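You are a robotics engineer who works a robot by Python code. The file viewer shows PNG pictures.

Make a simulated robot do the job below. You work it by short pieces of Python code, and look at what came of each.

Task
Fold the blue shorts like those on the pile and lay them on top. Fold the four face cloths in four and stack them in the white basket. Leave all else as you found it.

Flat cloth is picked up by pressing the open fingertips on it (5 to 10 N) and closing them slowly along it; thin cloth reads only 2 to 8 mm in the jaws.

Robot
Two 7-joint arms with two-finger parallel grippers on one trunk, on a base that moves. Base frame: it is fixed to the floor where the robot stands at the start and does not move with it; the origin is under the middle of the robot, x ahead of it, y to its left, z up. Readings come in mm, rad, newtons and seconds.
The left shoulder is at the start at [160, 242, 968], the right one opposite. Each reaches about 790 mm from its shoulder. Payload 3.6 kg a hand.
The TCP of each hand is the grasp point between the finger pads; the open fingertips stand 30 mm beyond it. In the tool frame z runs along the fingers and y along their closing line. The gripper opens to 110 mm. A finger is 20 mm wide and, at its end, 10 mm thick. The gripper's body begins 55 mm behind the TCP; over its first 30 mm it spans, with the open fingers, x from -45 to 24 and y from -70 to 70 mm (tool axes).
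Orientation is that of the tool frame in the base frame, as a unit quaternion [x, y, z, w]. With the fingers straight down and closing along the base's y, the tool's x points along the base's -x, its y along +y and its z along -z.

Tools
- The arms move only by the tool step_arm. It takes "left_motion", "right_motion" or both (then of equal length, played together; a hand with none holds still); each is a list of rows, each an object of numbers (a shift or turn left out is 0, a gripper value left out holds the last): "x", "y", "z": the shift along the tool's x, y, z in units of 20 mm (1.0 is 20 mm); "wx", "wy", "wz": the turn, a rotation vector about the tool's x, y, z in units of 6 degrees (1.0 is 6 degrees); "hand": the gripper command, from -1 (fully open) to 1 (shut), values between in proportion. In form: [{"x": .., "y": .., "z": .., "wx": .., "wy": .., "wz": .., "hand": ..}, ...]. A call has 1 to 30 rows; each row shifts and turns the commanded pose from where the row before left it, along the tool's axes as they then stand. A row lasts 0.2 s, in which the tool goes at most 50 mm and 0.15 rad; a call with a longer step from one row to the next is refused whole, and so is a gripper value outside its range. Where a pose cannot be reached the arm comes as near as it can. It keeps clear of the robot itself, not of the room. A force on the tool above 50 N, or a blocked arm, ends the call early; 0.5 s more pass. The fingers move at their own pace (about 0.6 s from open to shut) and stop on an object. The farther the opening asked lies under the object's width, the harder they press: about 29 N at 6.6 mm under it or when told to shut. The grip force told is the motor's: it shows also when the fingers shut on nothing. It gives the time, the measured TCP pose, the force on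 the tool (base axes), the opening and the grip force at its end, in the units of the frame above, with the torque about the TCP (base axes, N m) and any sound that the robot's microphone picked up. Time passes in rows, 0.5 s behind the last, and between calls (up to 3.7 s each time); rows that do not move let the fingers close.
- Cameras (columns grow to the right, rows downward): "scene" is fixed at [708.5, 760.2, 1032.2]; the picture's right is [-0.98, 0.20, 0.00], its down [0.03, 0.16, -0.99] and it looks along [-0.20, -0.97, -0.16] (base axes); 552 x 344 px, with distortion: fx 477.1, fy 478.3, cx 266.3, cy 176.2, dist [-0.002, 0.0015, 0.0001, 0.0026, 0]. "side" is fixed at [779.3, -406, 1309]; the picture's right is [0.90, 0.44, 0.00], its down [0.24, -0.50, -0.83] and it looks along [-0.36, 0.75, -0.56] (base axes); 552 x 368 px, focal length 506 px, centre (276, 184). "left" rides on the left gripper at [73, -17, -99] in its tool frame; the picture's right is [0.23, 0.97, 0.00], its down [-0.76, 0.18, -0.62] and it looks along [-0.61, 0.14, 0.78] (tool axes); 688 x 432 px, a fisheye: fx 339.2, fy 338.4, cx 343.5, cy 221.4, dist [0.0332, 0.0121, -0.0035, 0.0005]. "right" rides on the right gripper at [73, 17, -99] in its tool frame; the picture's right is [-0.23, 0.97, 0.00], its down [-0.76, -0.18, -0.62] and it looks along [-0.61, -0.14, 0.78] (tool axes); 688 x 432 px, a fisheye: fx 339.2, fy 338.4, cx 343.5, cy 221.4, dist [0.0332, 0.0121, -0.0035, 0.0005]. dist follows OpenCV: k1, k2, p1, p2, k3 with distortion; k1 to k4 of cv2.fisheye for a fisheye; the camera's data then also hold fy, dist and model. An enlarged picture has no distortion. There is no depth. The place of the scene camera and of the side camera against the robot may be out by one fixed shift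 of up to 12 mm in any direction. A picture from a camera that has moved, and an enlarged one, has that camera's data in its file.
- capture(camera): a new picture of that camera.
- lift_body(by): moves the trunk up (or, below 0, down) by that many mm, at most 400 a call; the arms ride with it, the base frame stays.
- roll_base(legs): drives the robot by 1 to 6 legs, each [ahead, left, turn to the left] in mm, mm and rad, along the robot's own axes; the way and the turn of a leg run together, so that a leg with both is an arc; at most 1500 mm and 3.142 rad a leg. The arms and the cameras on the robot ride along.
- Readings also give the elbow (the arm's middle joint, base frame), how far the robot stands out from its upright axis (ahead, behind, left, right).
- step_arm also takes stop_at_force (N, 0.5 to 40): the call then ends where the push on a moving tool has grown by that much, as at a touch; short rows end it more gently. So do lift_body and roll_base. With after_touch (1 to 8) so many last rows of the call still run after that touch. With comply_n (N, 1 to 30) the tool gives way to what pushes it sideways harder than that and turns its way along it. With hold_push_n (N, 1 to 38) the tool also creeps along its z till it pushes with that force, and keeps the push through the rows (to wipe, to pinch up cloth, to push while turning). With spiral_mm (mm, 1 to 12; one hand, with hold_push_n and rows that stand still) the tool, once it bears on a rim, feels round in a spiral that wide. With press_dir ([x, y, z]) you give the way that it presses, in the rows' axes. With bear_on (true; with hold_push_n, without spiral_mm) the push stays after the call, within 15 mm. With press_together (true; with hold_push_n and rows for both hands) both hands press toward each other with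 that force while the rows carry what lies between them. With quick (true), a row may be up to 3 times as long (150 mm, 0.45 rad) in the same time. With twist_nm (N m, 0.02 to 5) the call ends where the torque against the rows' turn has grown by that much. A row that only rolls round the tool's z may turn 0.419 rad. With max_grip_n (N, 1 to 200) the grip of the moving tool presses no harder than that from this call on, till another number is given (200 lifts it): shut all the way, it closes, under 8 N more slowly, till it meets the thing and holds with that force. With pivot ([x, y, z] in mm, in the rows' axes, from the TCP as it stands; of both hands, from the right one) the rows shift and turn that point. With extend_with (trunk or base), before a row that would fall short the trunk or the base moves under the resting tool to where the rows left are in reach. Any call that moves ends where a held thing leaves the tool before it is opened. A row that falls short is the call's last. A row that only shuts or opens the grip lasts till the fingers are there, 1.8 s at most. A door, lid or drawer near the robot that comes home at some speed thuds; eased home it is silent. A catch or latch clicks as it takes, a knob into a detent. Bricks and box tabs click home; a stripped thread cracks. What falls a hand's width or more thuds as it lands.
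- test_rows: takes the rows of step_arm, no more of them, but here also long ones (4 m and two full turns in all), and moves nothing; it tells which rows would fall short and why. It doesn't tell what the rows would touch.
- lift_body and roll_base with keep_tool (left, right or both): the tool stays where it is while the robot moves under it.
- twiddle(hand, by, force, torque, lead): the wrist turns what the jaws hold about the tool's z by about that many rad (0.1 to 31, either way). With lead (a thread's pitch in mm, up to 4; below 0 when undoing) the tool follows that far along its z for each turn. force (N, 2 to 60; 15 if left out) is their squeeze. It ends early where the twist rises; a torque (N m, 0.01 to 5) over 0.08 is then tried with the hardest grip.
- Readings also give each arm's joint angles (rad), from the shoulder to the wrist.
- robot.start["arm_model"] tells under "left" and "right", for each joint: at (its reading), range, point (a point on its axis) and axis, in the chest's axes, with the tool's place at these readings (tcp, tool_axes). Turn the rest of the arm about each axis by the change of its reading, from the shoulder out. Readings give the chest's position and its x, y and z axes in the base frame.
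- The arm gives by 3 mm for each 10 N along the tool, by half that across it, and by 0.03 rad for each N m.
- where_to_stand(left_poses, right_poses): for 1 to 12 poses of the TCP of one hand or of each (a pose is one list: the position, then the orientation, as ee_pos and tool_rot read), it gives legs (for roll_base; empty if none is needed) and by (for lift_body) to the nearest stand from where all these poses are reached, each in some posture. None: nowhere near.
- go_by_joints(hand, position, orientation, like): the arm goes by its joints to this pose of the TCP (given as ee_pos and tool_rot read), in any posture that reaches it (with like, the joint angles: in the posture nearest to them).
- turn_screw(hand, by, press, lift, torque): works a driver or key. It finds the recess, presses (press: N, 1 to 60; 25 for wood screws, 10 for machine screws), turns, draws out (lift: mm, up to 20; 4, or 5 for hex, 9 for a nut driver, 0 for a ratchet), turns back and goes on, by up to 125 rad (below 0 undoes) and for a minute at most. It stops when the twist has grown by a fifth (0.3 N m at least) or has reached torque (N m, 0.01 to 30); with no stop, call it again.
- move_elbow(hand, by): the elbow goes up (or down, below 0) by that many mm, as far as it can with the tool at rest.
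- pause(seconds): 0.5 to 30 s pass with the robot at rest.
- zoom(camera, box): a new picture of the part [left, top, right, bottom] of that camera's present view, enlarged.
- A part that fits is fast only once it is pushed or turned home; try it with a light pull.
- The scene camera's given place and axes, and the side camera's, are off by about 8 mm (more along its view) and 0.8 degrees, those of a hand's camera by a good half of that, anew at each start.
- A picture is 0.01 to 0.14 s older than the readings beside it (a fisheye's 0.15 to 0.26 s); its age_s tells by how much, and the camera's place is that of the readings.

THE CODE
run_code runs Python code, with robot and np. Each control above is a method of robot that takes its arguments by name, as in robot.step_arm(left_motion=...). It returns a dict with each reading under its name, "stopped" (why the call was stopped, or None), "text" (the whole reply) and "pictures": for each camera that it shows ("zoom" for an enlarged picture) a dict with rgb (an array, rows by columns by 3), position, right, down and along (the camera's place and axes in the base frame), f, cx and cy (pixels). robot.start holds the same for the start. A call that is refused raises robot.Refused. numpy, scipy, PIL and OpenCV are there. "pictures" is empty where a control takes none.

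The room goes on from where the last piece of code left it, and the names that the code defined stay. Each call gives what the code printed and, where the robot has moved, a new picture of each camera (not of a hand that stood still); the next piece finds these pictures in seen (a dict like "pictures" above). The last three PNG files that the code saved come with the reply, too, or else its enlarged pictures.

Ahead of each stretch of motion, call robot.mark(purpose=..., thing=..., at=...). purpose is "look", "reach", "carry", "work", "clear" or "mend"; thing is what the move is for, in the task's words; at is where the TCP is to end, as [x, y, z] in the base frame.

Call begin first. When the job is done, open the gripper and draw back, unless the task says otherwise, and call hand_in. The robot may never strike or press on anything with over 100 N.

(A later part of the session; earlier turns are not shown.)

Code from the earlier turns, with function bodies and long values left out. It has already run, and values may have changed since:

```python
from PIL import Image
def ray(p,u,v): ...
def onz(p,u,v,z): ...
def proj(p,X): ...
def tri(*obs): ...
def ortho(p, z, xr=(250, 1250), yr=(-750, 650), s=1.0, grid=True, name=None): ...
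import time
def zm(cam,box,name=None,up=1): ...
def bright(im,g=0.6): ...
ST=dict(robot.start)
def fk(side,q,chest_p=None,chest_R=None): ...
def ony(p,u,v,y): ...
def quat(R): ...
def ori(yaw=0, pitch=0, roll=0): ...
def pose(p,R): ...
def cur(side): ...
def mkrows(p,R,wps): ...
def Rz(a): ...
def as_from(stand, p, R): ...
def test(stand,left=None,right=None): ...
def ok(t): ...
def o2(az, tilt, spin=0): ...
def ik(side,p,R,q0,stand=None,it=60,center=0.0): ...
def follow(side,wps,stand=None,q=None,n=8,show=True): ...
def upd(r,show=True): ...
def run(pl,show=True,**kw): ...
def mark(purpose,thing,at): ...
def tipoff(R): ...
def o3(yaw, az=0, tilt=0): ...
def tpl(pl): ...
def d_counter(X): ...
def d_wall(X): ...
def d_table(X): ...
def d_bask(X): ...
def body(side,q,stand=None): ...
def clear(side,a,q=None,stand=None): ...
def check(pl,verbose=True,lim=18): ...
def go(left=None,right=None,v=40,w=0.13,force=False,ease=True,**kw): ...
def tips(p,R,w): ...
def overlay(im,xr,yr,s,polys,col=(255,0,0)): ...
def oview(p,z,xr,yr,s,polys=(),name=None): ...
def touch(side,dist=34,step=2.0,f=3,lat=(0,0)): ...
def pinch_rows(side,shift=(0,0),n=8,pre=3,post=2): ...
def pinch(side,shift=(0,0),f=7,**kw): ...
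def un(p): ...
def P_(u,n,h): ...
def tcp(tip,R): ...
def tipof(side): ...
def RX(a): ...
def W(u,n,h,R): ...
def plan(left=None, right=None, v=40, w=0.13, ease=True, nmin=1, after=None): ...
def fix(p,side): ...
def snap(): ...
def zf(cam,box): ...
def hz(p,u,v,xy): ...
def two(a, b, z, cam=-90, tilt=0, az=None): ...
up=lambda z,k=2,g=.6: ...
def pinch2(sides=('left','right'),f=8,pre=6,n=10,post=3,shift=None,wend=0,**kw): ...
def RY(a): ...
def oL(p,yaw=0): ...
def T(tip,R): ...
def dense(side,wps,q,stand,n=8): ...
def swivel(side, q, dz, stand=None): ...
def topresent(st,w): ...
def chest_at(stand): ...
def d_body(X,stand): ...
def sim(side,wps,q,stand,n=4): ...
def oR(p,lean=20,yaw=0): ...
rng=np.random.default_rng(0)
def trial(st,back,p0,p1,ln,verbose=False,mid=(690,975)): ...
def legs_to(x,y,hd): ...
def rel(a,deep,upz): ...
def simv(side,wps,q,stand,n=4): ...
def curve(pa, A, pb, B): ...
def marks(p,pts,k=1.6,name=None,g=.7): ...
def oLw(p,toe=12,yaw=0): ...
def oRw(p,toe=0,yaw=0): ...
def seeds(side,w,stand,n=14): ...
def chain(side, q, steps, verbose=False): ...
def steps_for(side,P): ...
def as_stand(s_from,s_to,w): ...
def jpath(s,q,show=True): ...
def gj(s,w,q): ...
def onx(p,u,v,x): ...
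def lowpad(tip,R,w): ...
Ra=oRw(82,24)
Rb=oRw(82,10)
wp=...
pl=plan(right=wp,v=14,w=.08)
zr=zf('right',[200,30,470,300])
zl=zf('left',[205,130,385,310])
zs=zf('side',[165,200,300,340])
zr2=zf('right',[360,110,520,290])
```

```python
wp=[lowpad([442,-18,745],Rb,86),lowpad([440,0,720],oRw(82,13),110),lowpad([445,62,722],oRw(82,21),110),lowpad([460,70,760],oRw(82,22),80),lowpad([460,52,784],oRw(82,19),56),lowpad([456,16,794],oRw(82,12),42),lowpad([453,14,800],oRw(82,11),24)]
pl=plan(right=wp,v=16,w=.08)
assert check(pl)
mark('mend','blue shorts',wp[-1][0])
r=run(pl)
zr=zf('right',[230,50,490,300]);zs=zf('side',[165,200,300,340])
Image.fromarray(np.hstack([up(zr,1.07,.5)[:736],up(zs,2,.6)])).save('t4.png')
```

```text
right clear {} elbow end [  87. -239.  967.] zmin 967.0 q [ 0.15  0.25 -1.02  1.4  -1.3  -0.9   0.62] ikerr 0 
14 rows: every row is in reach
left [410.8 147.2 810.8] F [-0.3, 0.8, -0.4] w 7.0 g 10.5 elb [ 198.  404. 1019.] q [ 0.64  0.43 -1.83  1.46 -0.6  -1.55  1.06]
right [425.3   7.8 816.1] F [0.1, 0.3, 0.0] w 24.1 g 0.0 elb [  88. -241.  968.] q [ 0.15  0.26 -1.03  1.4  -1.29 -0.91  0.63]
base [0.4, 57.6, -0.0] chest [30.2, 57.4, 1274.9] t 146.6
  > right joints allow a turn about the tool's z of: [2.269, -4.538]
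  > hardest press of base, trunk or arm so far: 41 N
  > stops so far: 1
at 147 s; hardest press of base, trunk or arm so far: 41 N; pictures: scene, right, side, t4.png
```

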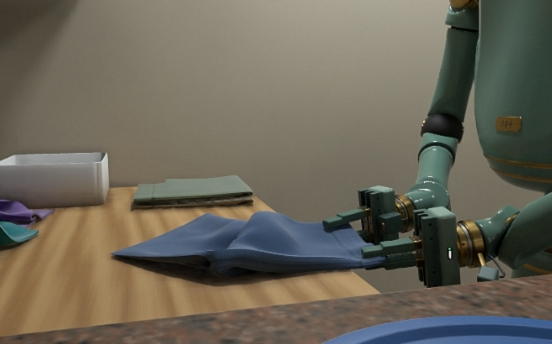

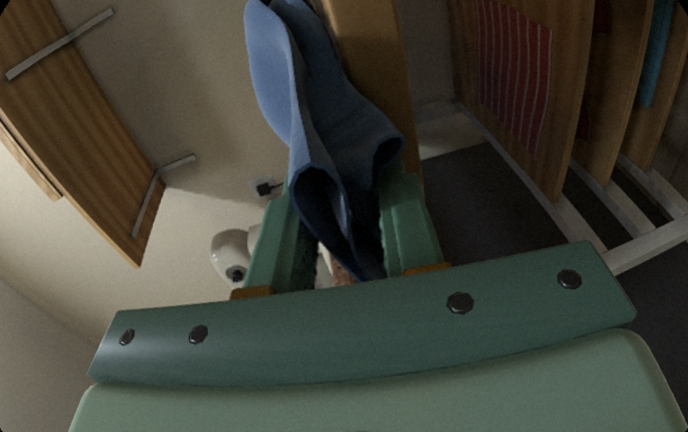

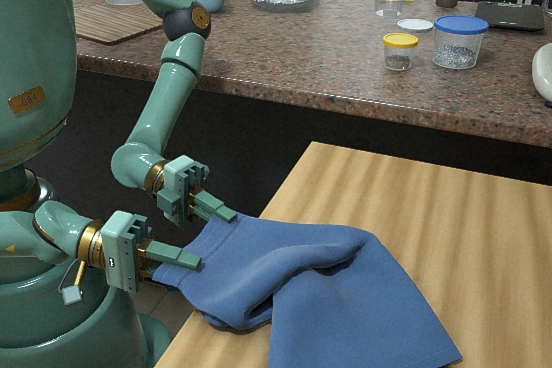

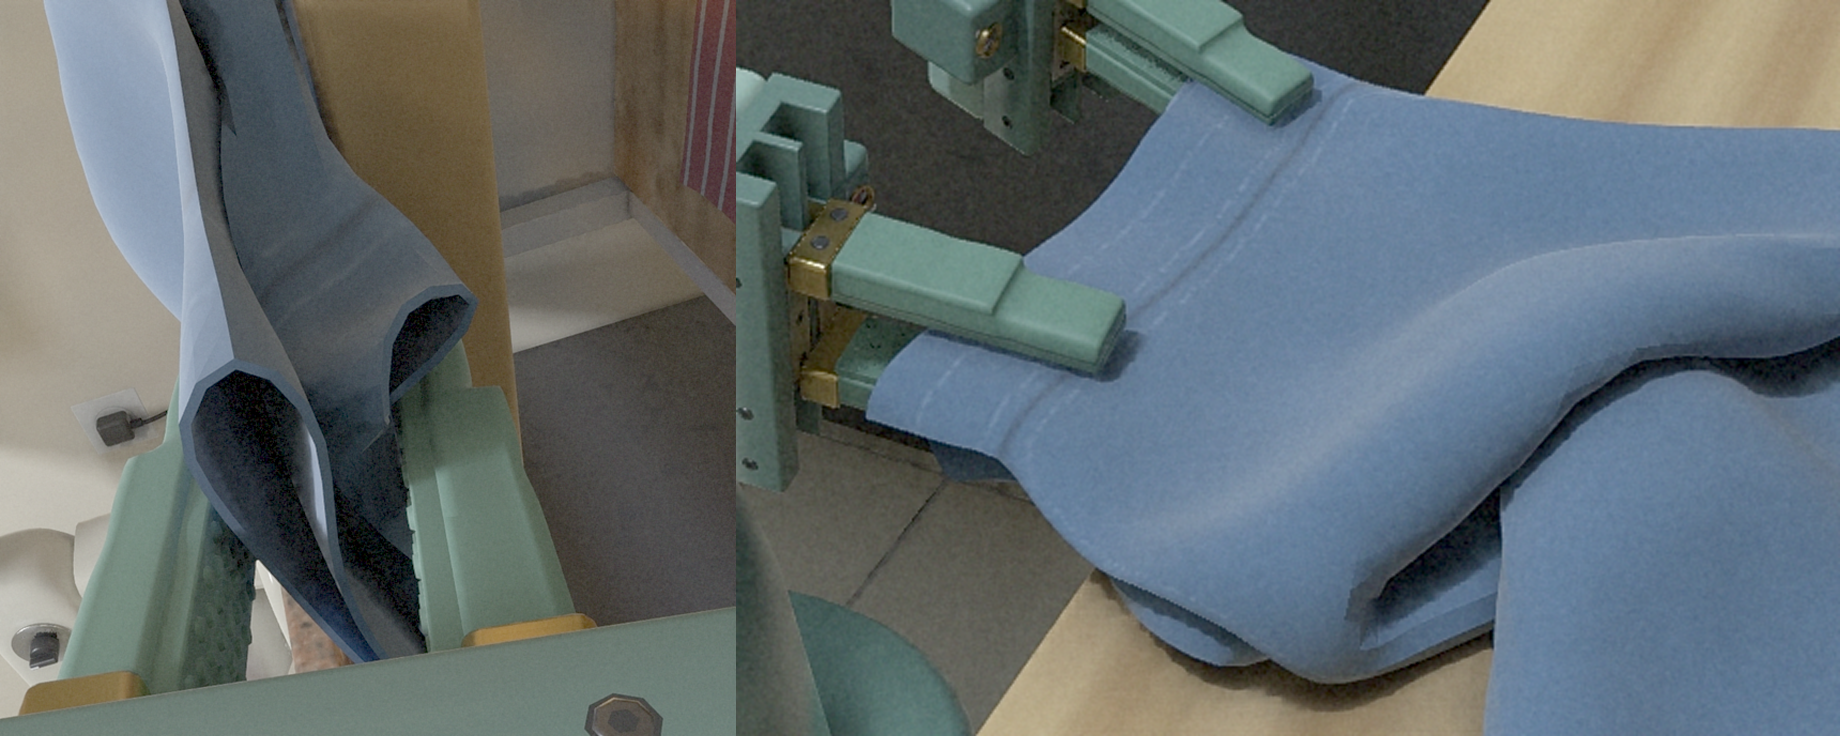

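```python
Rq=oRw(82,11)
pl={'right':[lowpad([453,13,803],Rq,12),lowpad([453,13,805],Rq,0),lowpad([453,13,805],Rq,0),lowpad([453,13,805],Rq,0)]}
mark('reach','blue shorts',pl['right'][-1][0])
r=run(pl)
bx0,by0,bh0=ST['robot x, y, heading']
def steps_for(side,P):
    o=(lambda p:oLw(p,10)) if side=='left' else (lambda p:oRw(p,10))
    yg,yp,dz=(140,-305,0) if side=='left' else (9,-436,12)
    G=(bx0,by0,0,1275);A=P['A'];B=(A[0]+P['fw'],)+A[1:];G2=G[:3]+(A[3],)
    w0=as_stand(G2,A,T([690,yp,1280+dz],o(P['p0'])))
    return [(G,[T([500,yg,980],o(50))]),(G2,[w0]),(A,[T([745,yp,1270+dz],o(P['p0'])),T([640,yp,1160+dz],o((P['p0']+P['p1'])/2)),T([540,yp,1055],o(P['p1'])),T([560,yp,1015],o(P['p1']))]),(B,[T([750,yp,850],o(P['p2']))])]
res=[];t0=time.time();cnt=0
while time.time()-t0<150:
    cnt+=1
    P=dict(A=(rng.uniform(170,260),rng.uniform(-170,-10),rng.uniform(-32,-12),rng.choice([1275,1320])),fw=rng.uniform(70,120),p0=rng.uniform(25,50),p1=rng.uniform(0,25),p2=rng.uniform(-15,8))
    if P['A'][0]+P['fw']>340: continue
    b={}
    for s in('right','left'):
        m=chain(s,ST[s+'_joint angles'],steps_for(s,P))
        if not m: break
        b[s]=m
    if len(b)==2: res.append((min(min(m[0],m[1]+15,250*m[2]+15) for m in b.values()),P,b))
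res.sort(key=lambda a:-a[0]);print(cnt,len(res))
for sc,P,b in res[:12]: print(round(sc),{k:np.round(v).tolist() for k,v in P.items()},[np.round(b[s],2).tolist() for s in b])
```

```text
left [410.7 147.2 810.7] F [-0.3, 1.0, -0.1] w 7.0 g 10.4 elb [ 198.  404. 1019.] q [ 0.64  0.43 -1.83  1.46 -0.6  -1.55  1.06]
right [424.1   7.3 808.9] F [0.2, 0.5, 0.4] w 7.3 g 11.7 elb [  88. -237.  967.] q [ 0.15  0.25 -1.03  1.37 -1.32 -0.92  0.67]
base [0.4, 57.6, -0.0] chest [30.2, 57.5, 1274.9] t 147.4
  > right joints allow a turn about the tool's z of: [2.269, -4.538]
  > hardest press of base, trunk or arm so far: 41 N
  > stops so far: 1
603 239
21 {'A': [182.0, -82.0, -25.0, 1275.0], 'fw': 110.0, 'p0': 49.0, 'p1': 14.0, 'p2': 1.0} [[56.26, 6.37, 0.16], [280.7, 49.29, 0.35]]
21 {'A': [240.0, -63.0, -30.0, 1320.0], 'fw': 100.0, 'p0': 46.0, 'p1': 0.0, 'p2': 0.0} [[60.71, 6.37, 0.16], [280.54, 49.29, 0.2]]
21 {'A': [180.0, -112.0, -31.0, 1275.0], 'fw': 119.0, 'p0': 47.0, 'p1': 18.0, 'p2': 3.0} [[72.82, 6.37, 0.11], [280.96, 49.29, 0.29]]
21 {'A': [205.0, -110.0, -16.0, 1320.0], 'fw': 96.0, 'p0': 44.0, 'p1': 18.0, 'p2': -2.0} [[66.64, 6.37, 0.09], [279.96, 49.29, 0.18]]
21 {'A': [240.0, -66.0, -28.0, 1320.0], 'fw': 78.0, 'p0': 48.0, 'p1': 18.0, 'p2': 4.0} [[76.69, 6.37, 0.16], [281.29, 49.29, 0.17]]
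21 {'A': [188.0, -56.0, -23.0, 1275.0], 'fw': 86.0, 'p0': 50.0, 'p1': 6.0, 'p2': 7.0} [[47.01, 6.37, 0.15], [281.93, 49.29, 0.26]]
21 {'A': [241.0, -112.0, -25.0, 1320.0], 'fw': 82.0, 'p0': 47.0, 'p1': 6.0, 'p2': 3.0} [[24.82, 6.37, 0.15], [281.13, 49.29, 0.22]]
21 {'A': [190.0, -98.0, -23.0, 1320.0], 'fw': 108.0, 'p0': 43.0, 'p1': 6.0, 'p2': 3.0} [[56.39, 6.37, 0.11], [281.1, 49.29, 0.38]]
21 {'A': [192.0, -32.0, -23.0, 1275.0], 'fw': 107.0, 'p0': 46.0, 'p1': 23.0, 'p2': -0.0} [[75.03, 6.37, 0.26], [280.37, 49.29, 0.17]]
21 {'A': [194.0, -38.0, -22.0, 1275.0], 'fw': 75.0, 'p0': 42.0, 'p1': 21.0, 'p2': 7.0} [[76.9, 6.37, 0.09], [281.8, 49.29, 0.16]]
21 {'A': [248.0, -34.0, -27.0, 1320.0], 'fw': 89.0, 'p0': 41.0, 'p1': 5.0, 'p2': 8.0} [[77.16, 6.37, 0.19], [282.01, 49.29, 0.26]]
21 {'A': [243.0, -14.0, -31.0, 1275.0], 'fw': 95.0, 'p0': 48.0, 'p1': 14.0, 'p2': -1.0} [[74.95, 6.37, 0.27], [280.31, 49.29, 0.13]]
at 147 s; hardest press of base, trunk or arm so far: 41 N; pictures: scene, right, side
```

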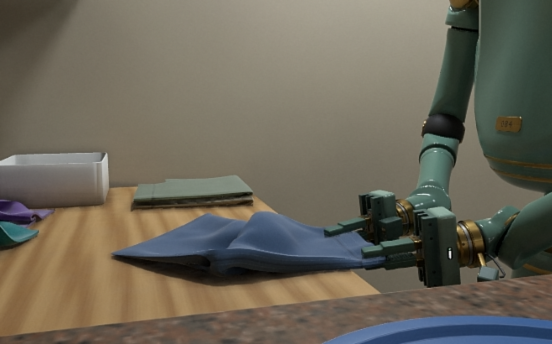

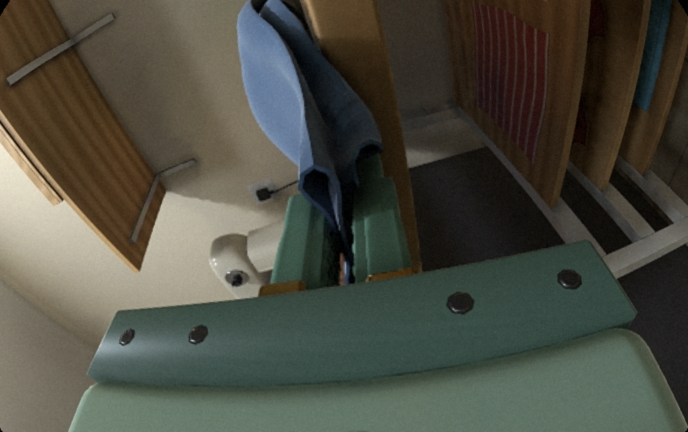

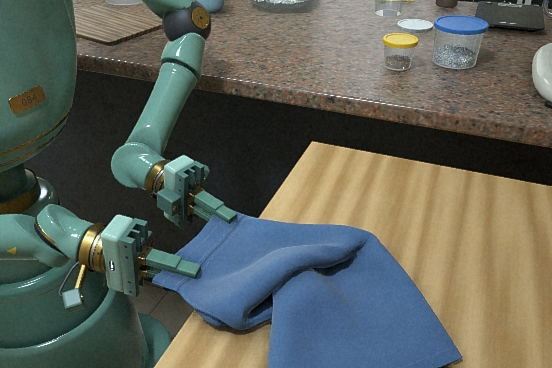

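```python
P=dict(A=(200,-60,-24,1275),fw=100,p0=45,p1=15,p2=0)
for s in('right','left'): chain(s,ST[s+'_joint angles'],steps_for(s,P),True)
IGN=set()
l=[T([450,141,860],oLw(75,10)),T([510,140,1000],oLw(60,10)),T([560,135,1160],oLw(50,10)),T([570,130,1290],oLw(45,10))]
rr=[T([458,11,864],oRw(75,10)),T([512,9,1008],oRw(60,10)),T([560,4,1170],oRw(50,10)),T([570,-1,1302],oRw(45,10))]
IGN={'hand-table'}
mark('carry','blue shorts',rr[-1][0])
r=go(left=l,right=rr,v=35)
IGN=set()
```

```text
right [480.   4. 996.] [ 0.35  0.13 -0.66  1.99  0.39 -1.63 -0.44] wall 332 body 6 jl 0.52 err 0 elb [ 152. -208.  985.]
   right [ 586.  -98. 1310.] [ 1.25  0.11 -0.13  1.52  1.64 -2.49 -0.59] wall 352 body 71 jl 0.37 err 0 elb [ 335. -213. 1193.]
   right [ 727. -441. 1300.] [ 1.32  0.02 -0.11  1.25  1.33 -2.22 -0.89] wall 86 body 183 jl 0.42 err 0 elb [ 412. -421. 1214.]
   right [ 627. -441. 1194.] [ 1.02  0.22 -0.22  1.67  1.94 -2.74 -0.29] wall 87 body 178 jl 0.13 err 0 elb [ 354. -461. 1129.]
   right [ 533. -441. 1080.] [ 0.75  0.49 -0.36  1.9   2.15 -2.71 -0.14] wall 67 body 185 jl 0.13 err 0 elb [ 261. -504. 1080.]
   right [ 553. -441. 1040.] [ 0.65  0.32 -0.24  1.81  1.95 -2.77 -0.28] wall 77 body 155 jl 0.10 err 0 elb [ 274. -456. 1047.]
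   right [ 750. -441.  876.] [ 0.94 -0.01 -0.24  0.65  0.97 -1.92 -1.22] wall 75 body 119 jl 0.06 err 0 elb [ 475. -392. 1102.]
   left [480. 145. 996.] [ 1.09  0.62 -1.53  2.05  0.65 -1.49  0.37] wall 751 body 49 jl 0.47 err 0 elb [ 269.  458. 1142.]
   left [ 529.   30. 1298.] [ 1.69 -0.03 -1.15  1.43  1.7  -2.48  0.89] wall 579 body 123 jl 0.38 err 0 elb [ 343.  265. 1311.]
   left [ 727. -300. 1288.] [ 1.63 -0.02 -1.09  1.3   1.46 -2.29  0.59] wall 288 body 135 jl 0.38 err 0 elb [ 601.   -8. 1293.]
   left [ 627. -300. 1182.] [ 1.47 -0.01 -1.19  1.56  1.77 -2.44  1.04] wall 290 body 130 jl 0.39 err 0 elb [ 601.   -5. 1242.]
   left [ 533. -300. 1080.] [ 1.26 -0.04 -1.27  1.68  1.78 -2.33  1.2 ] wall 294 body 105 jl 0.37 err 0 elb [ 583.   -8. 1176.]
   left [ 553. -300. 1040.] [ 1.14 -0.01 -1.25  1.63  1.6  -2.25  1.05] wall 296 body 105 jl 0.37 err 0 elb [ 574.    3. 1143.]
   left [ 750. -300.  876.] [ 0.96 -0.08 -1.09  0.9   1.29 -1.62  0.16] wall 280 body 107 jl 0.33 err 0 elb [ 641.   -2. 1099.]
left clear {'arm-counter': 55} elbow end [ 336.  416. 1317.] zmin 1026.0 q [ 1.76  0.46 -1.16  1.76  1.68 -1.91  0.17] ikerr 0 
right clear {} elbow end [ 321.  -59. 1179.] zmin 967.0 q [ 1.21 -0.4  -0.1   1.71  1.1  -2.86 -0.14] ikerr 8 
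17 rows: every row is in reach
left [ 552.   134.3 1308.1] F [-0.5, -1.9, 0.6] w 7.0 g 10.2 elb [ 335.  417. 1320.] q [ 1.78  0.47 -1.18  1.77  1.68 -1.89  0.18]
right [ 555.3   -5.4 1319.3] F [0.3, 2.6, -2.8] w 7.3 g 11.3 elb [ 356. -256. 1274.] q [ 1.59  0.31 -0.88  1.71  1.67 -2.23  0.22]
base [0.4, 57.6, -0.0] chest [30.9, 57.2, 1274.7] t 152.1
  > left joints allow a turn about the tool's z of: [3.142, -2.793]
  > right joints allow a turn about the tool's z of: [2.793, -3.142]
  > hardest press of base, trunk or arm so far: 41 N
  > stops so far: 1
at 152 s; hardest press of base, trunk or arm so far: 41 N; pictures: scene, right, left, side
```

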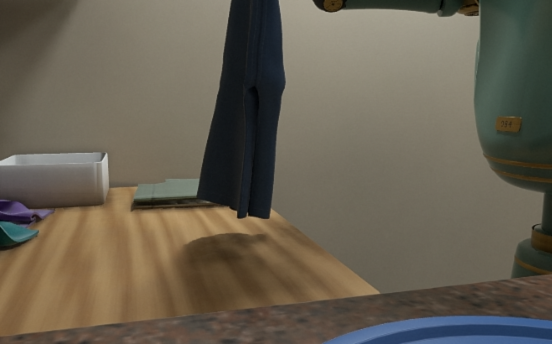

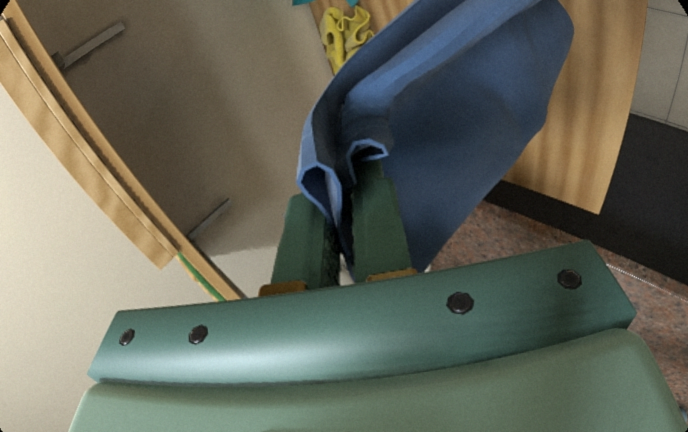

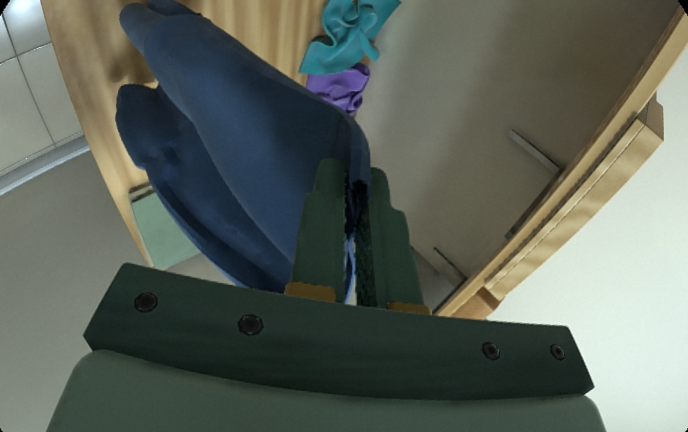

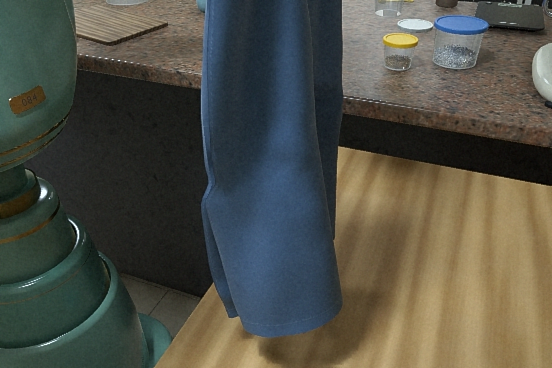

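```python
S19=snap()
za=zf('scene',[180,150,300,230]);zs=zf('side',[190,220,360,345]);zl=zf('left',[90,0,330,300])
Image.fromarray(np.vstack([up(za,2,.5),up(zs,2,.6)])).save('u1.png');Image.fromarray(up(zl,1.3,.5)).save('u2.png')
print('bracket R',tri((S19['left'],510,130),(S19['right'],122,28)),tri((S19['left'],437,248),(S19['right'],229,200)))
print('hem inner',tri((S19['scene'],270,218),(S19['left'],122,20)))
print('hem outer',tri((S19['left'],120,88),(S19['side'],232,317)),tri((S19['left'],120,88),(S19['side'],247,333)))
```

```text
bracket R (array([1220. ,  -61. , 1216.8]), [0.6, 0.6]) (array([ 673.2,   39.6, 1323.7]), [3.7, 3.7])
hem inner (array([570.8,  80.7, 857.2]), [6.4, 6.4])
hem outer (array([556.5, -43.9, 827.3]), [11.3, 11.3]) (array([567.9, -48.2, 809. ]), [1.6, 1.6])
at 157 s; hardest press of base, trunk or arm so far: 41 N; pictures: u1.png, u2.png
```

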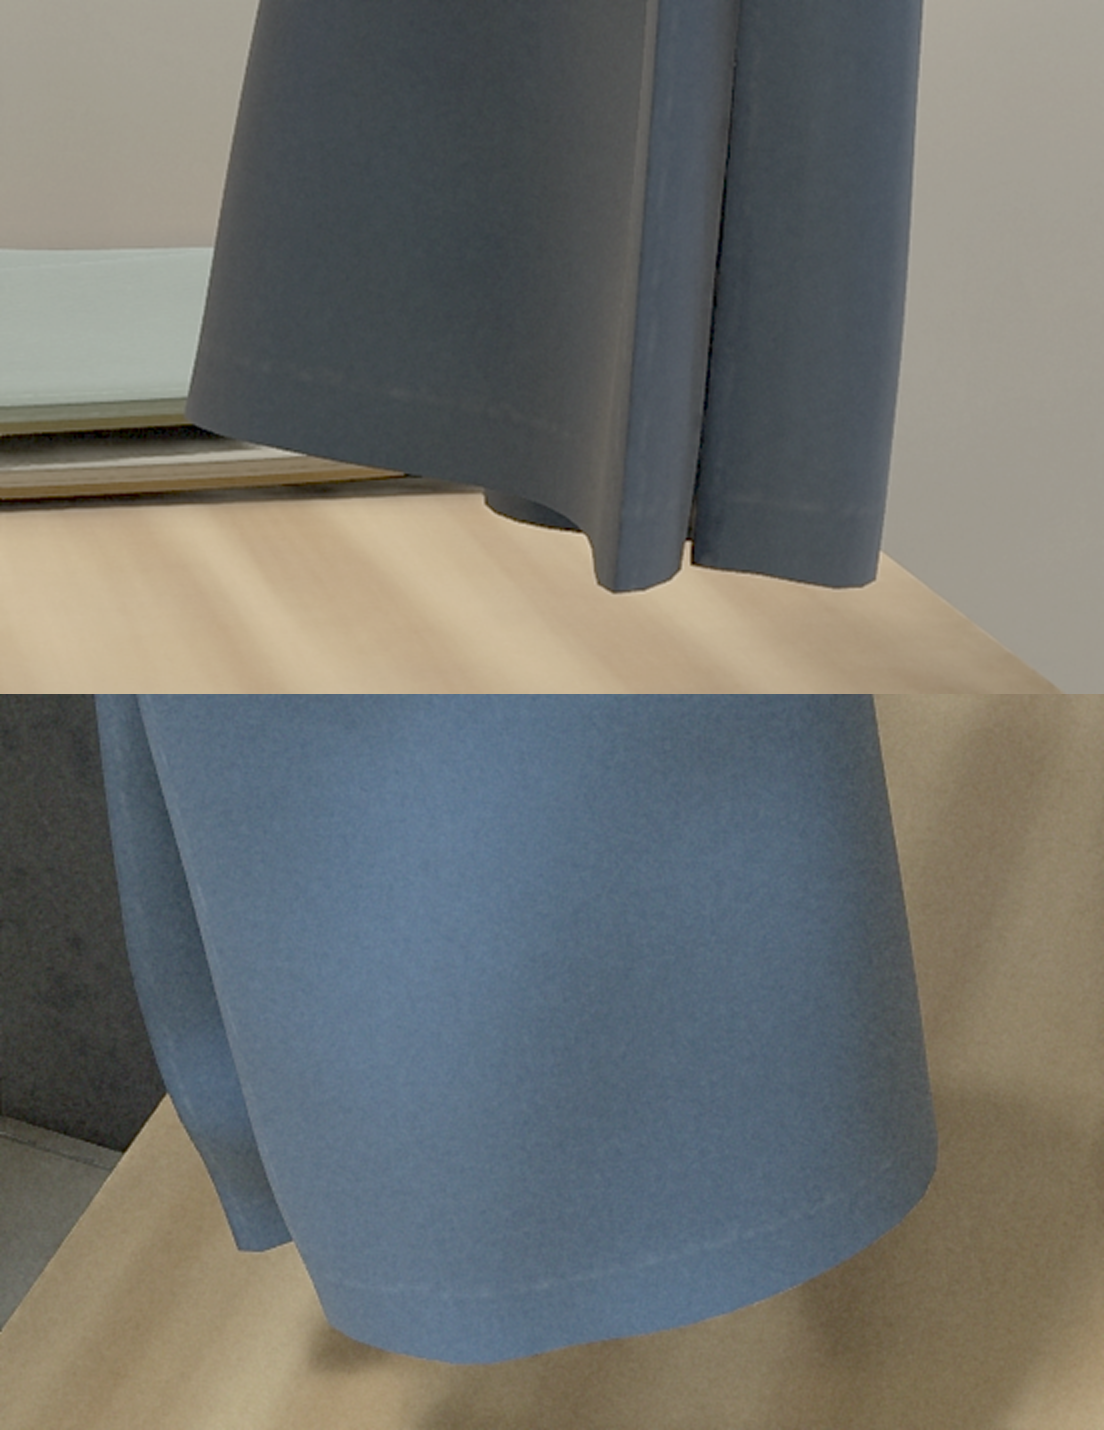

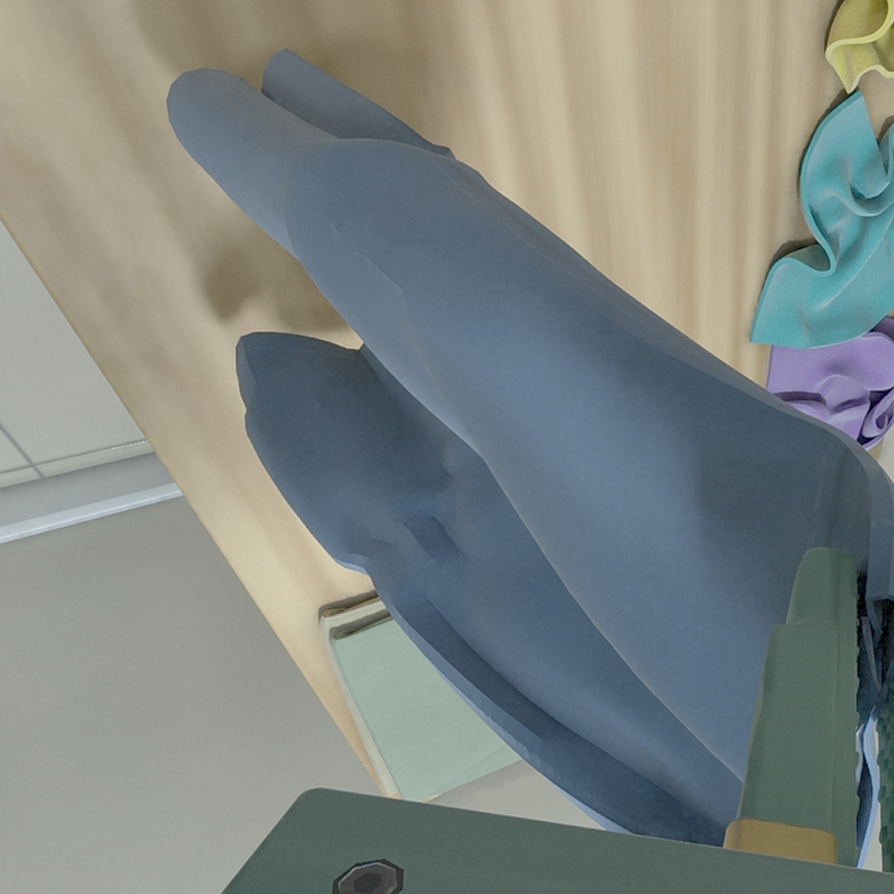

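```python
tl,tr=tipof('left'),tipof('right');c=(tl+tr)/2;M=RX(-12)
r=go(left=[T(c+M@(tl-c)+[0,0,10],M@oLw(32,10))],right=[T(c+M@(tr-c)+[0,0,10],M@oRw(32,10))],w=.06)
```

```text
left clear {} elbow end [ 335.  421. 1312.] zmin 1312.0 q [ 1.74  0.48 -1.09  1.61  1.89 -1.81  0.1 ] ikerr 0 
right clear {} elbow end [ 354. -213. 1347.] zmin 1280.0 q [ 1.84  0.18 -1.04  1.33  2.04 -2.46  0.25] ikerr 0 
7 rows: every row is in reach
left [ 556.5  135.8 1307.4] F [0.0, -2.2, 1.0] w 7.0 g 10.4 elb [ 335.  421. 1313.] q [ 1.74  0.48 -1.1   1.62  1.89 -1.81  0.11]
right [ 559.8    1.7 1346. ] F [0.0, 2.4, -3.6] w 7.3 g 11.0 elb [ 354. -215. 1348.] q [ 1.84  0.18 -1.04  1.34  2.04 -2.45  0.25]
base [0.4, 57.6, -0.0] chest [30.9, 57.0, 1274.7] t 159.1
  > left joints allow a turn about the tool's z of: [3.316, -2.967]
  > right joints allow a turn about the tool's z of: [3.491, -3.491]
  > hardest press of base, trunk or arm so far: 41 N
  > stops so far: 1
at 159 s; hardest press of base, trunk or arm so far: 41 N; pictures: scene, right, left, side
```

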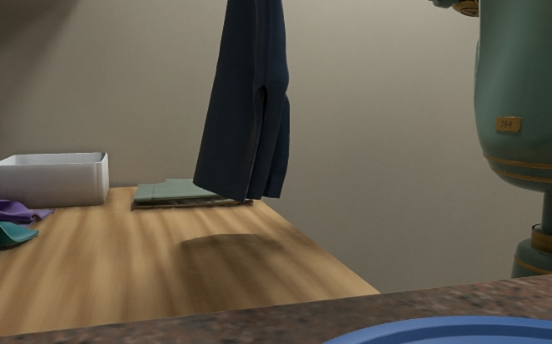

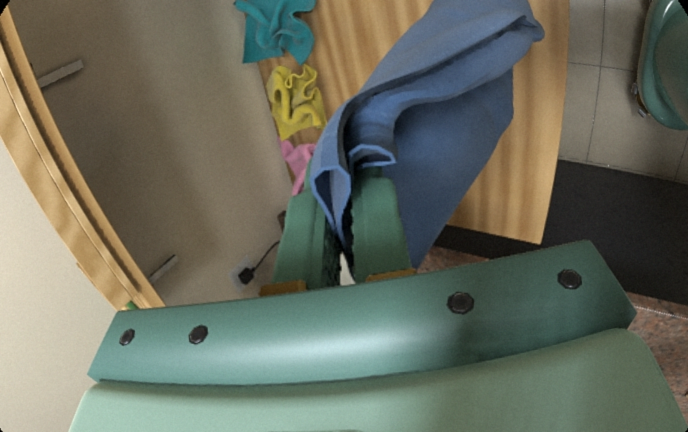

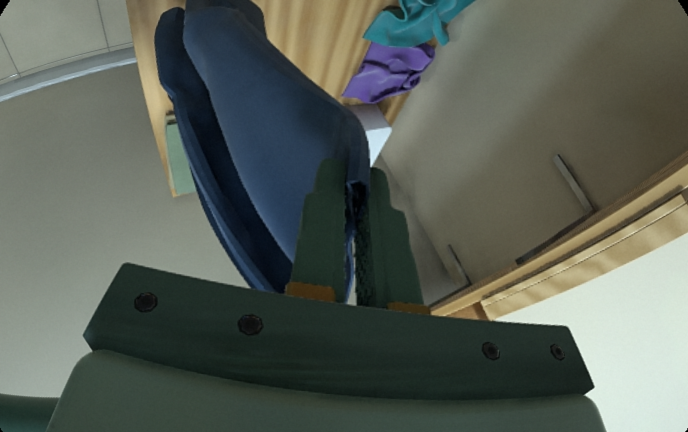

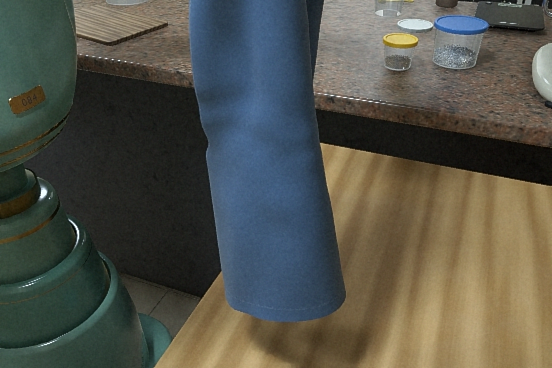

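```python
def pair(x,y,z,p,tilt=0,yaw=0,dz=8):
    c=np.array([x,y,z],float);M=Rz(yaw)@RX(-tilt)
    return T(c+M@[0,65,-dz/2],M@oLw(p,10)),T(c+M@[0,-65,dz/2],M@oRw(p,10))
def gop(ws,**kw): return go(left=[w[0] for w in ws],right=[w[1] for w in ws],**kw)
mark('mend','blue shorts',[680,40,1130])
r=gop([pair(560,55,1285,32,4),pair(610,72,1215,32,2),pair(665,90,1130,32,0)],v=22,w=.08)
```

```text
left clear {} elbow end [ 348.  385. 1236.] zmin 1236.0 q [ 1.49  0.36 -1.18  1.29  1.51 -1.6  -0.3 ] ikerr 0 
right clear {} elbow end [ 357. -196. 1206.] zmin 1206.0 q [ 1.38  0.11 -0.9   1.18  1.31 -1.81 -0.26] ikerr 0 
12 rows: every row is in reach
left [ 651.4  160.6 1146.6] F [-0.4, -1.8, -0.4] w 7.0 g 10.6 elb [ 348.  387. 1237.] q [ 1.49  0.37 -1.18  1.29  1.52 -1.59 -0.3 ]
right [ 650.3   20.1 1156.2] F [0.2, 2.1, -1.3] w 7.0 g 11.1 elb [ 356. -197. 1204.] q [ 1.37  0.12 -0.9   1.19  1.31 -1.82 -0.25]
base [0.4, 57.6, -0.0] chest [30.9, 57.2, 1274.3] t 162.6
  > left joints allow a turn about the tool's z of: [2.618, -3.316]
  > right joints allow a turn about the tool's z of: [3.665, -2.793]
  > hardest press of base, trunk or arm so far: 41 N
  > stops so far: 1
at 163 s; hardest press of base, trunk or arm so far: 41 N; pictures: scene, right, left, side
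```

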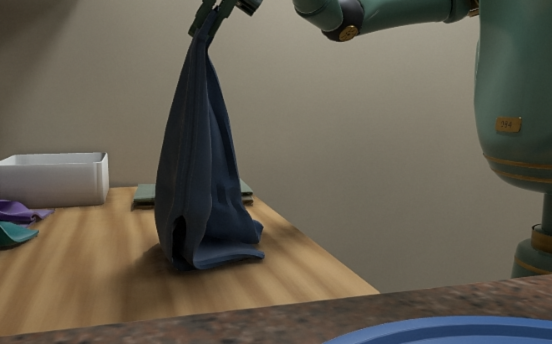

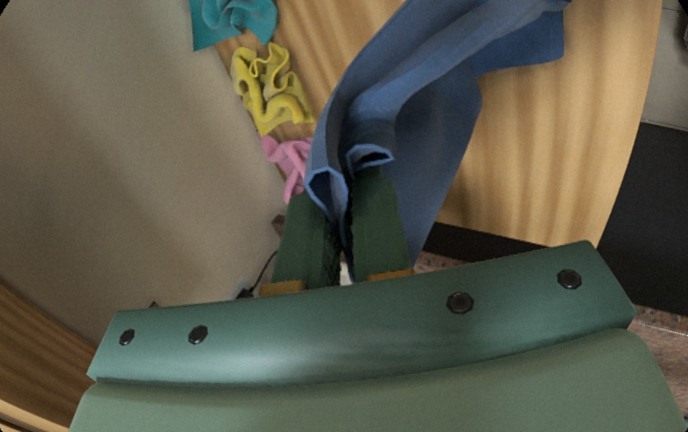

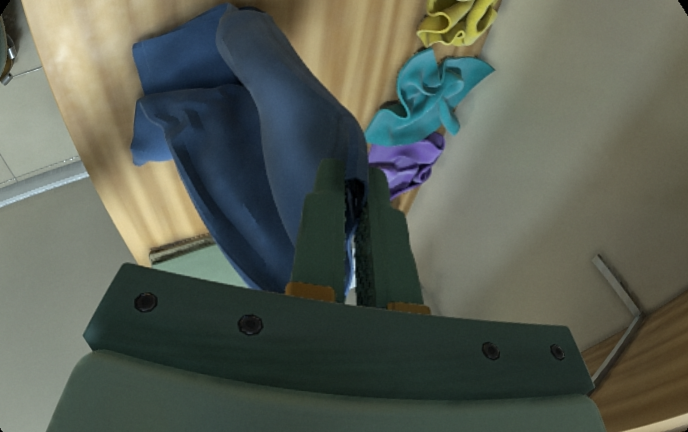

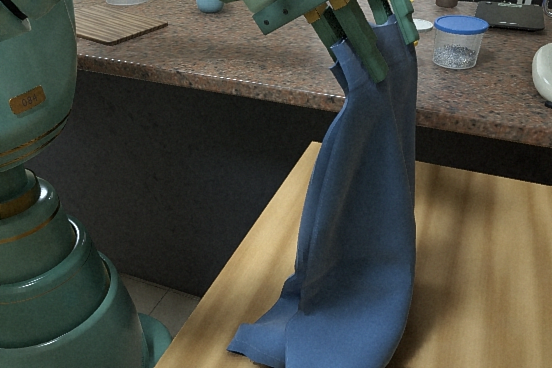

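```python
import time, inspect
sn=snap()
for c in sn: Image.fromarray(up(sn[c],2,.7)).save(f'c1_{c}.png')
z1=zf('scene',[120,60,440,300]); z2=zf('side',[40,40,400,368])
Image.fromarray(bright(z1['rgb'],.6)).save('c1_zs.png');Image.fromarray(bright(z2['rgb'],.6)).save('c1_zd.png')
print(z1['rgb'].shape,z2['rgb'].shape)
print(ST['text'])
```

```text
(347, 552, 3) (368, 552, 3)
time_s: 162.6
left_ee_pos: [651.4, 160.6, 1146.6]
left_tool_rot: [0.696, 0.659, 0.131, 0.253]
left_wrist_force: [-0.4, -1.8, -0.4]
left_ft_torque: [-0.09, -0.02, -0.01]
left_width: 7.0
left_finger_force: 10.6
left_joint angles: [1.494, 0.367, -1.185, 1.286, 1.52, -1.592, -0.304]
left_elbow: [348.0, 387.0, 1237.0]
right_ee_pos: [650.3, 20.1, 1156.2]
right_tool_rot: [0.693, -0.66, 0.138, -0.253]
right_wrist_force: [0.2, 2.1, -1.3]
right_ft_torque: [-0.04, 0.02, 0.01]
right_width: 7.0
right_finger_force: 11.1
right_joint angles: [1.372, 0.117, -0.897, 1.194, 1.307, -1.82, -0.248]
right_elbow: [356.1, -197.2, 1204.0]
left joints allow a turn about the tool's z of: [2.618, -3.316]
right joints allow a turn about the tool's z of: [3.665, -2.793]
trunk travel left (down, up): [-388.0, 375.0]
robot x, y, heading: [0.4, 57.6, -0.0]
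stands out: [680.0, 310.0, 400.0, 330.0]
chest position: [30.9, 57.2, 1274.3]
chest axes: [[0.9967, 0.0043, -0.0809], [-0.0043, 1.0, -0.0001], [0.0809, 0.0004, 0.9967]]
hardest press of base, trunk or arm so far: 41 N
stops so far: 1
at 165 s; hardest press of base, trunk or arm so far: 41 N; pictures: c1_right.png, c1_zs.png, c1_zd.png
```

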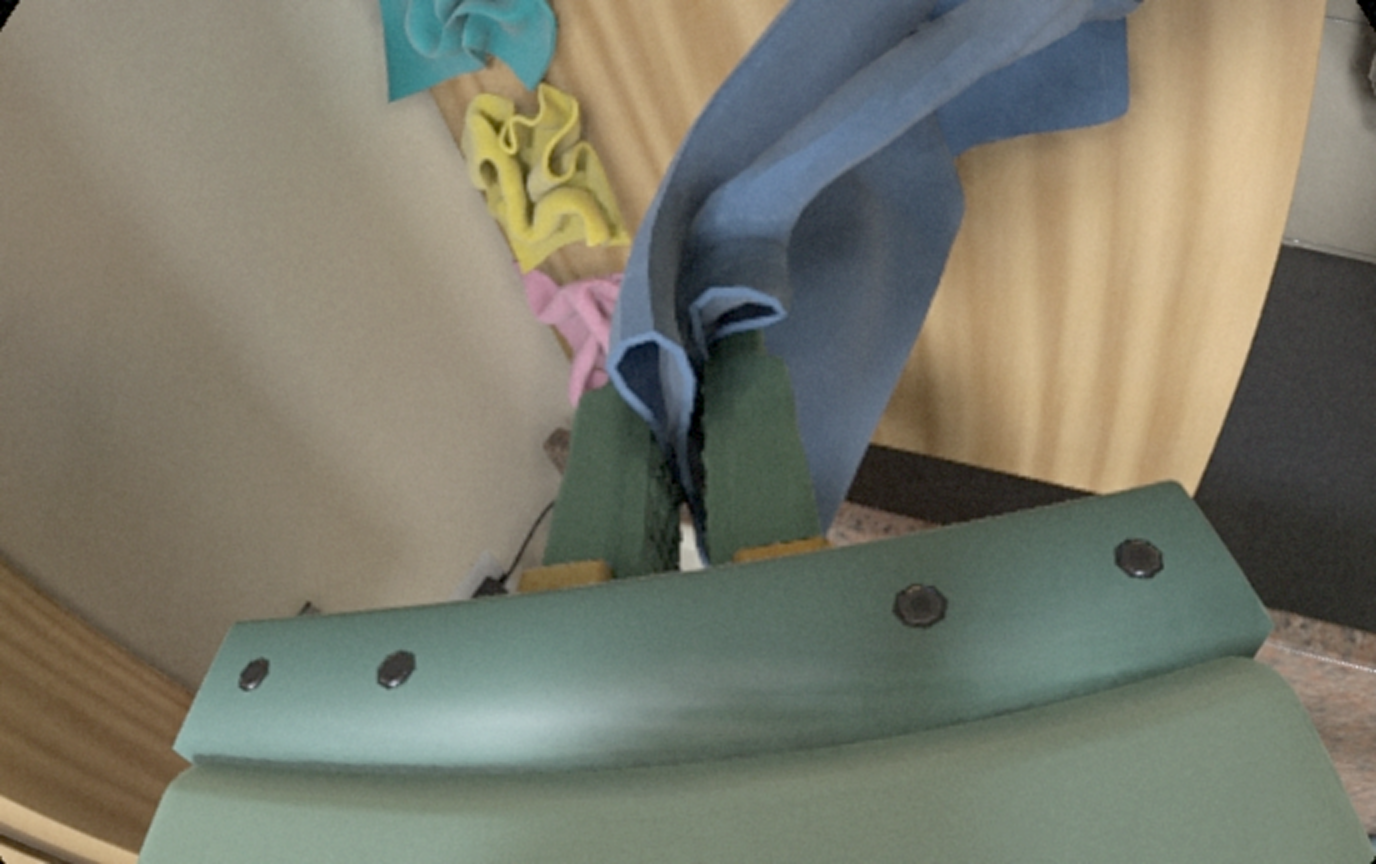

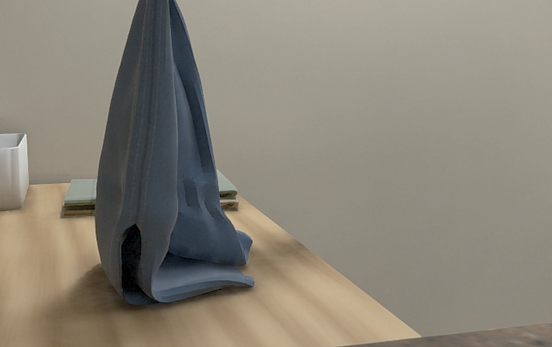

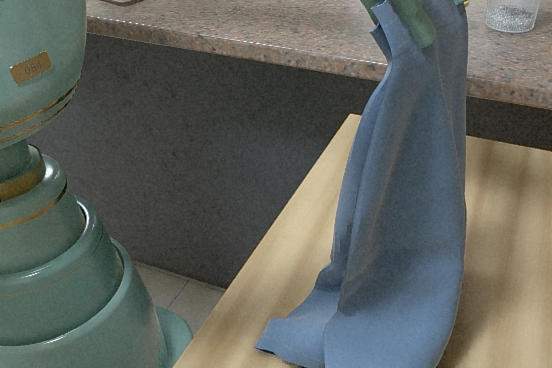

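View /workdir/runs/start0/c1_scene.png

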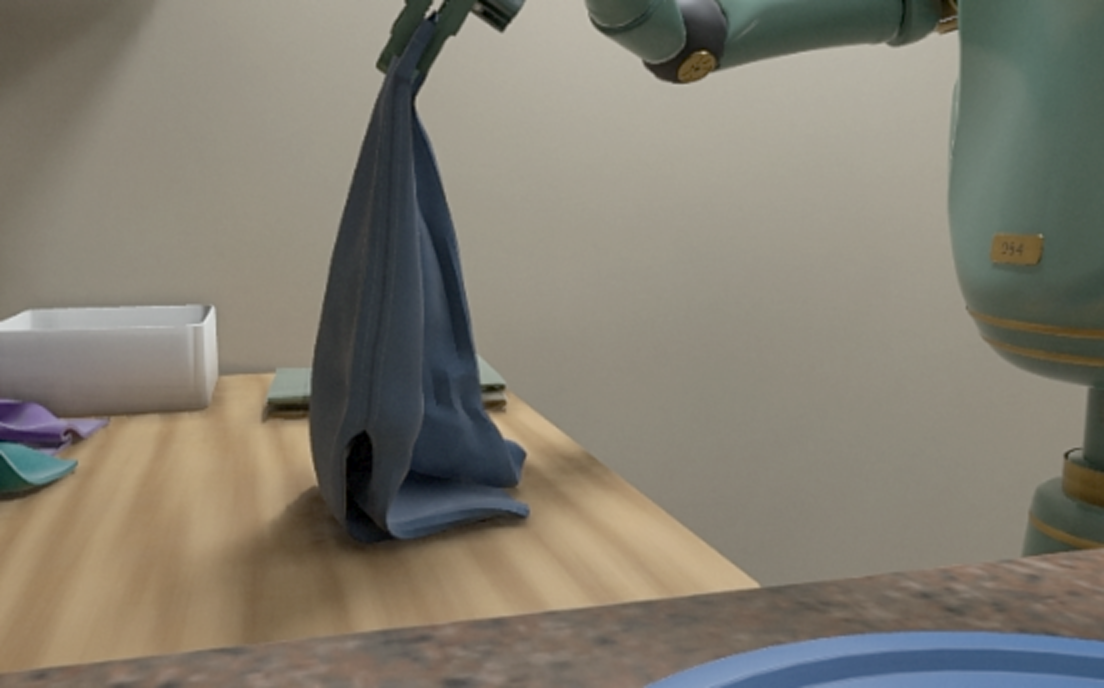

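View /workdir/runs/start0/c1_side.png

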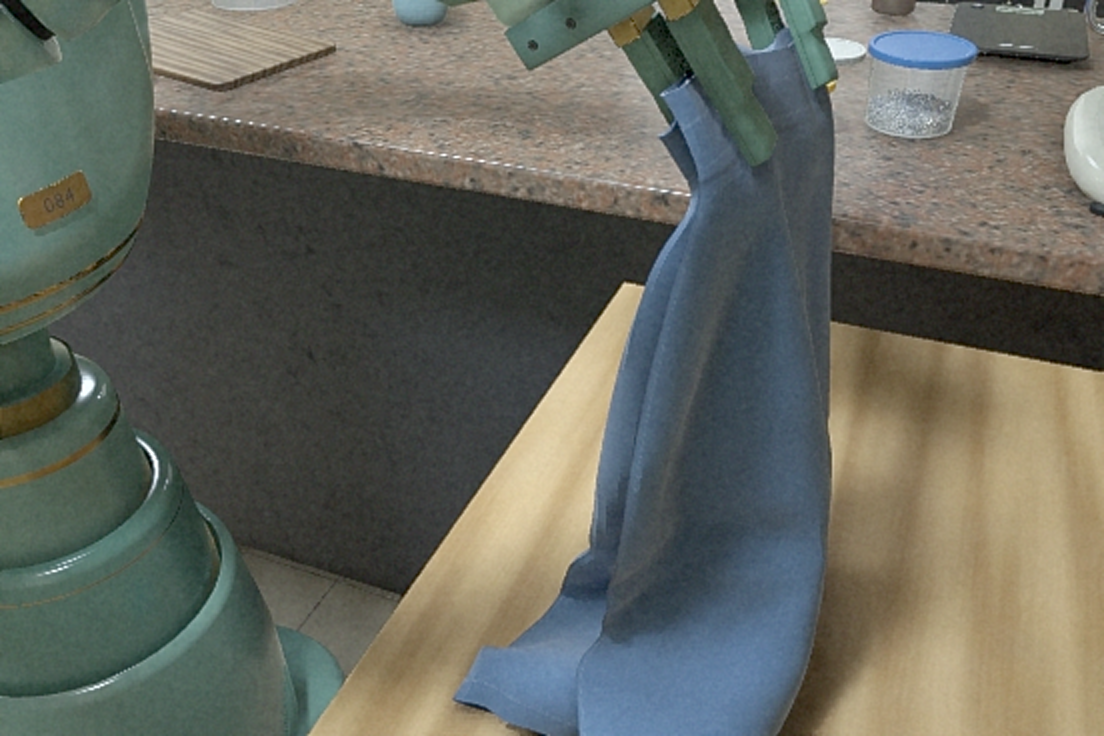

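View /workdir/runs/start0/c1_left.png

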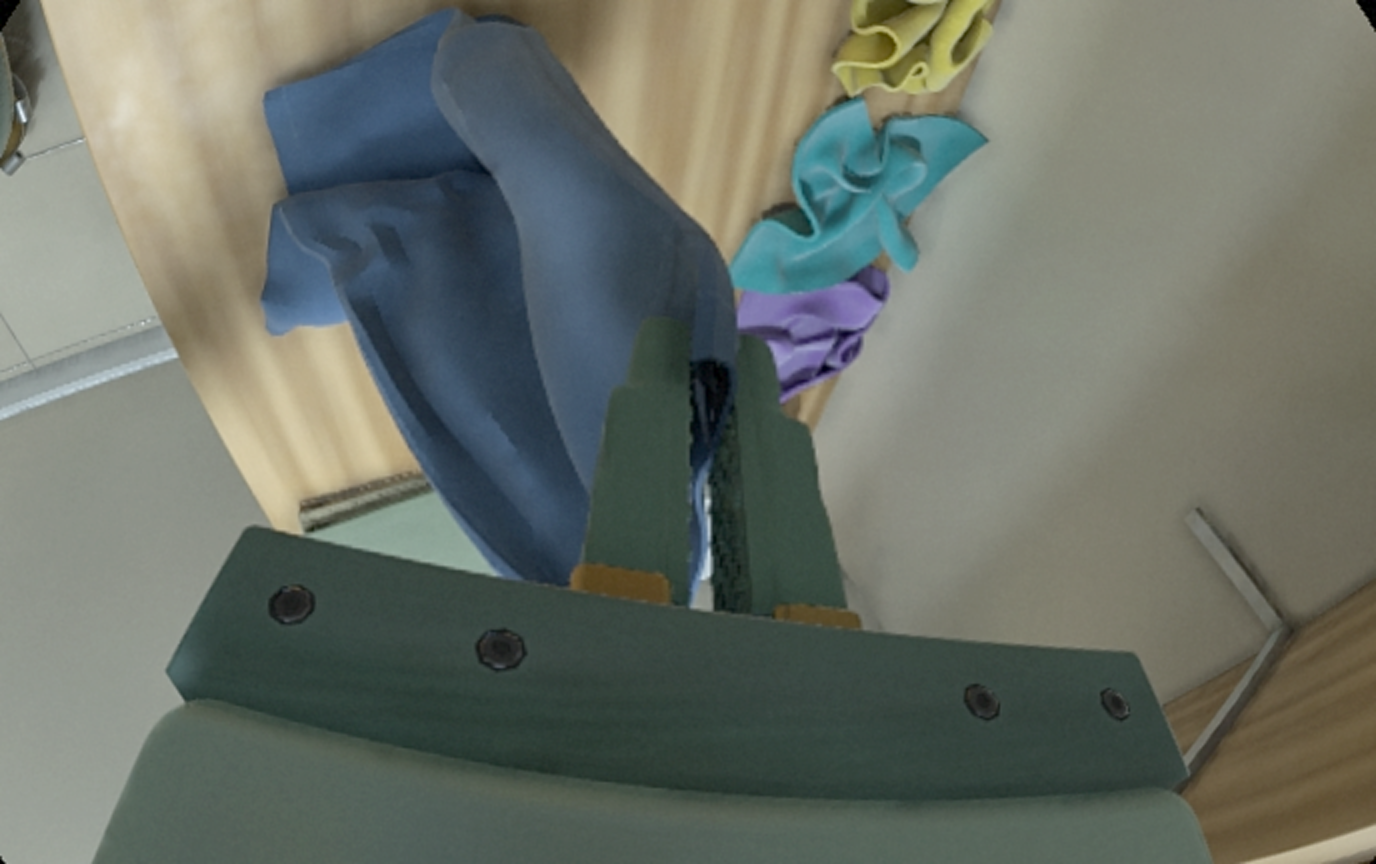

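```python
oview(sn['left'],808,(420,1000),(-250,350),1.5,name='c2_o.png')
print(IGN)
```

```text
set()
at 165 s; hardest press of base, trunk or arm so far: 41 N; pictures: c2_o.png
```

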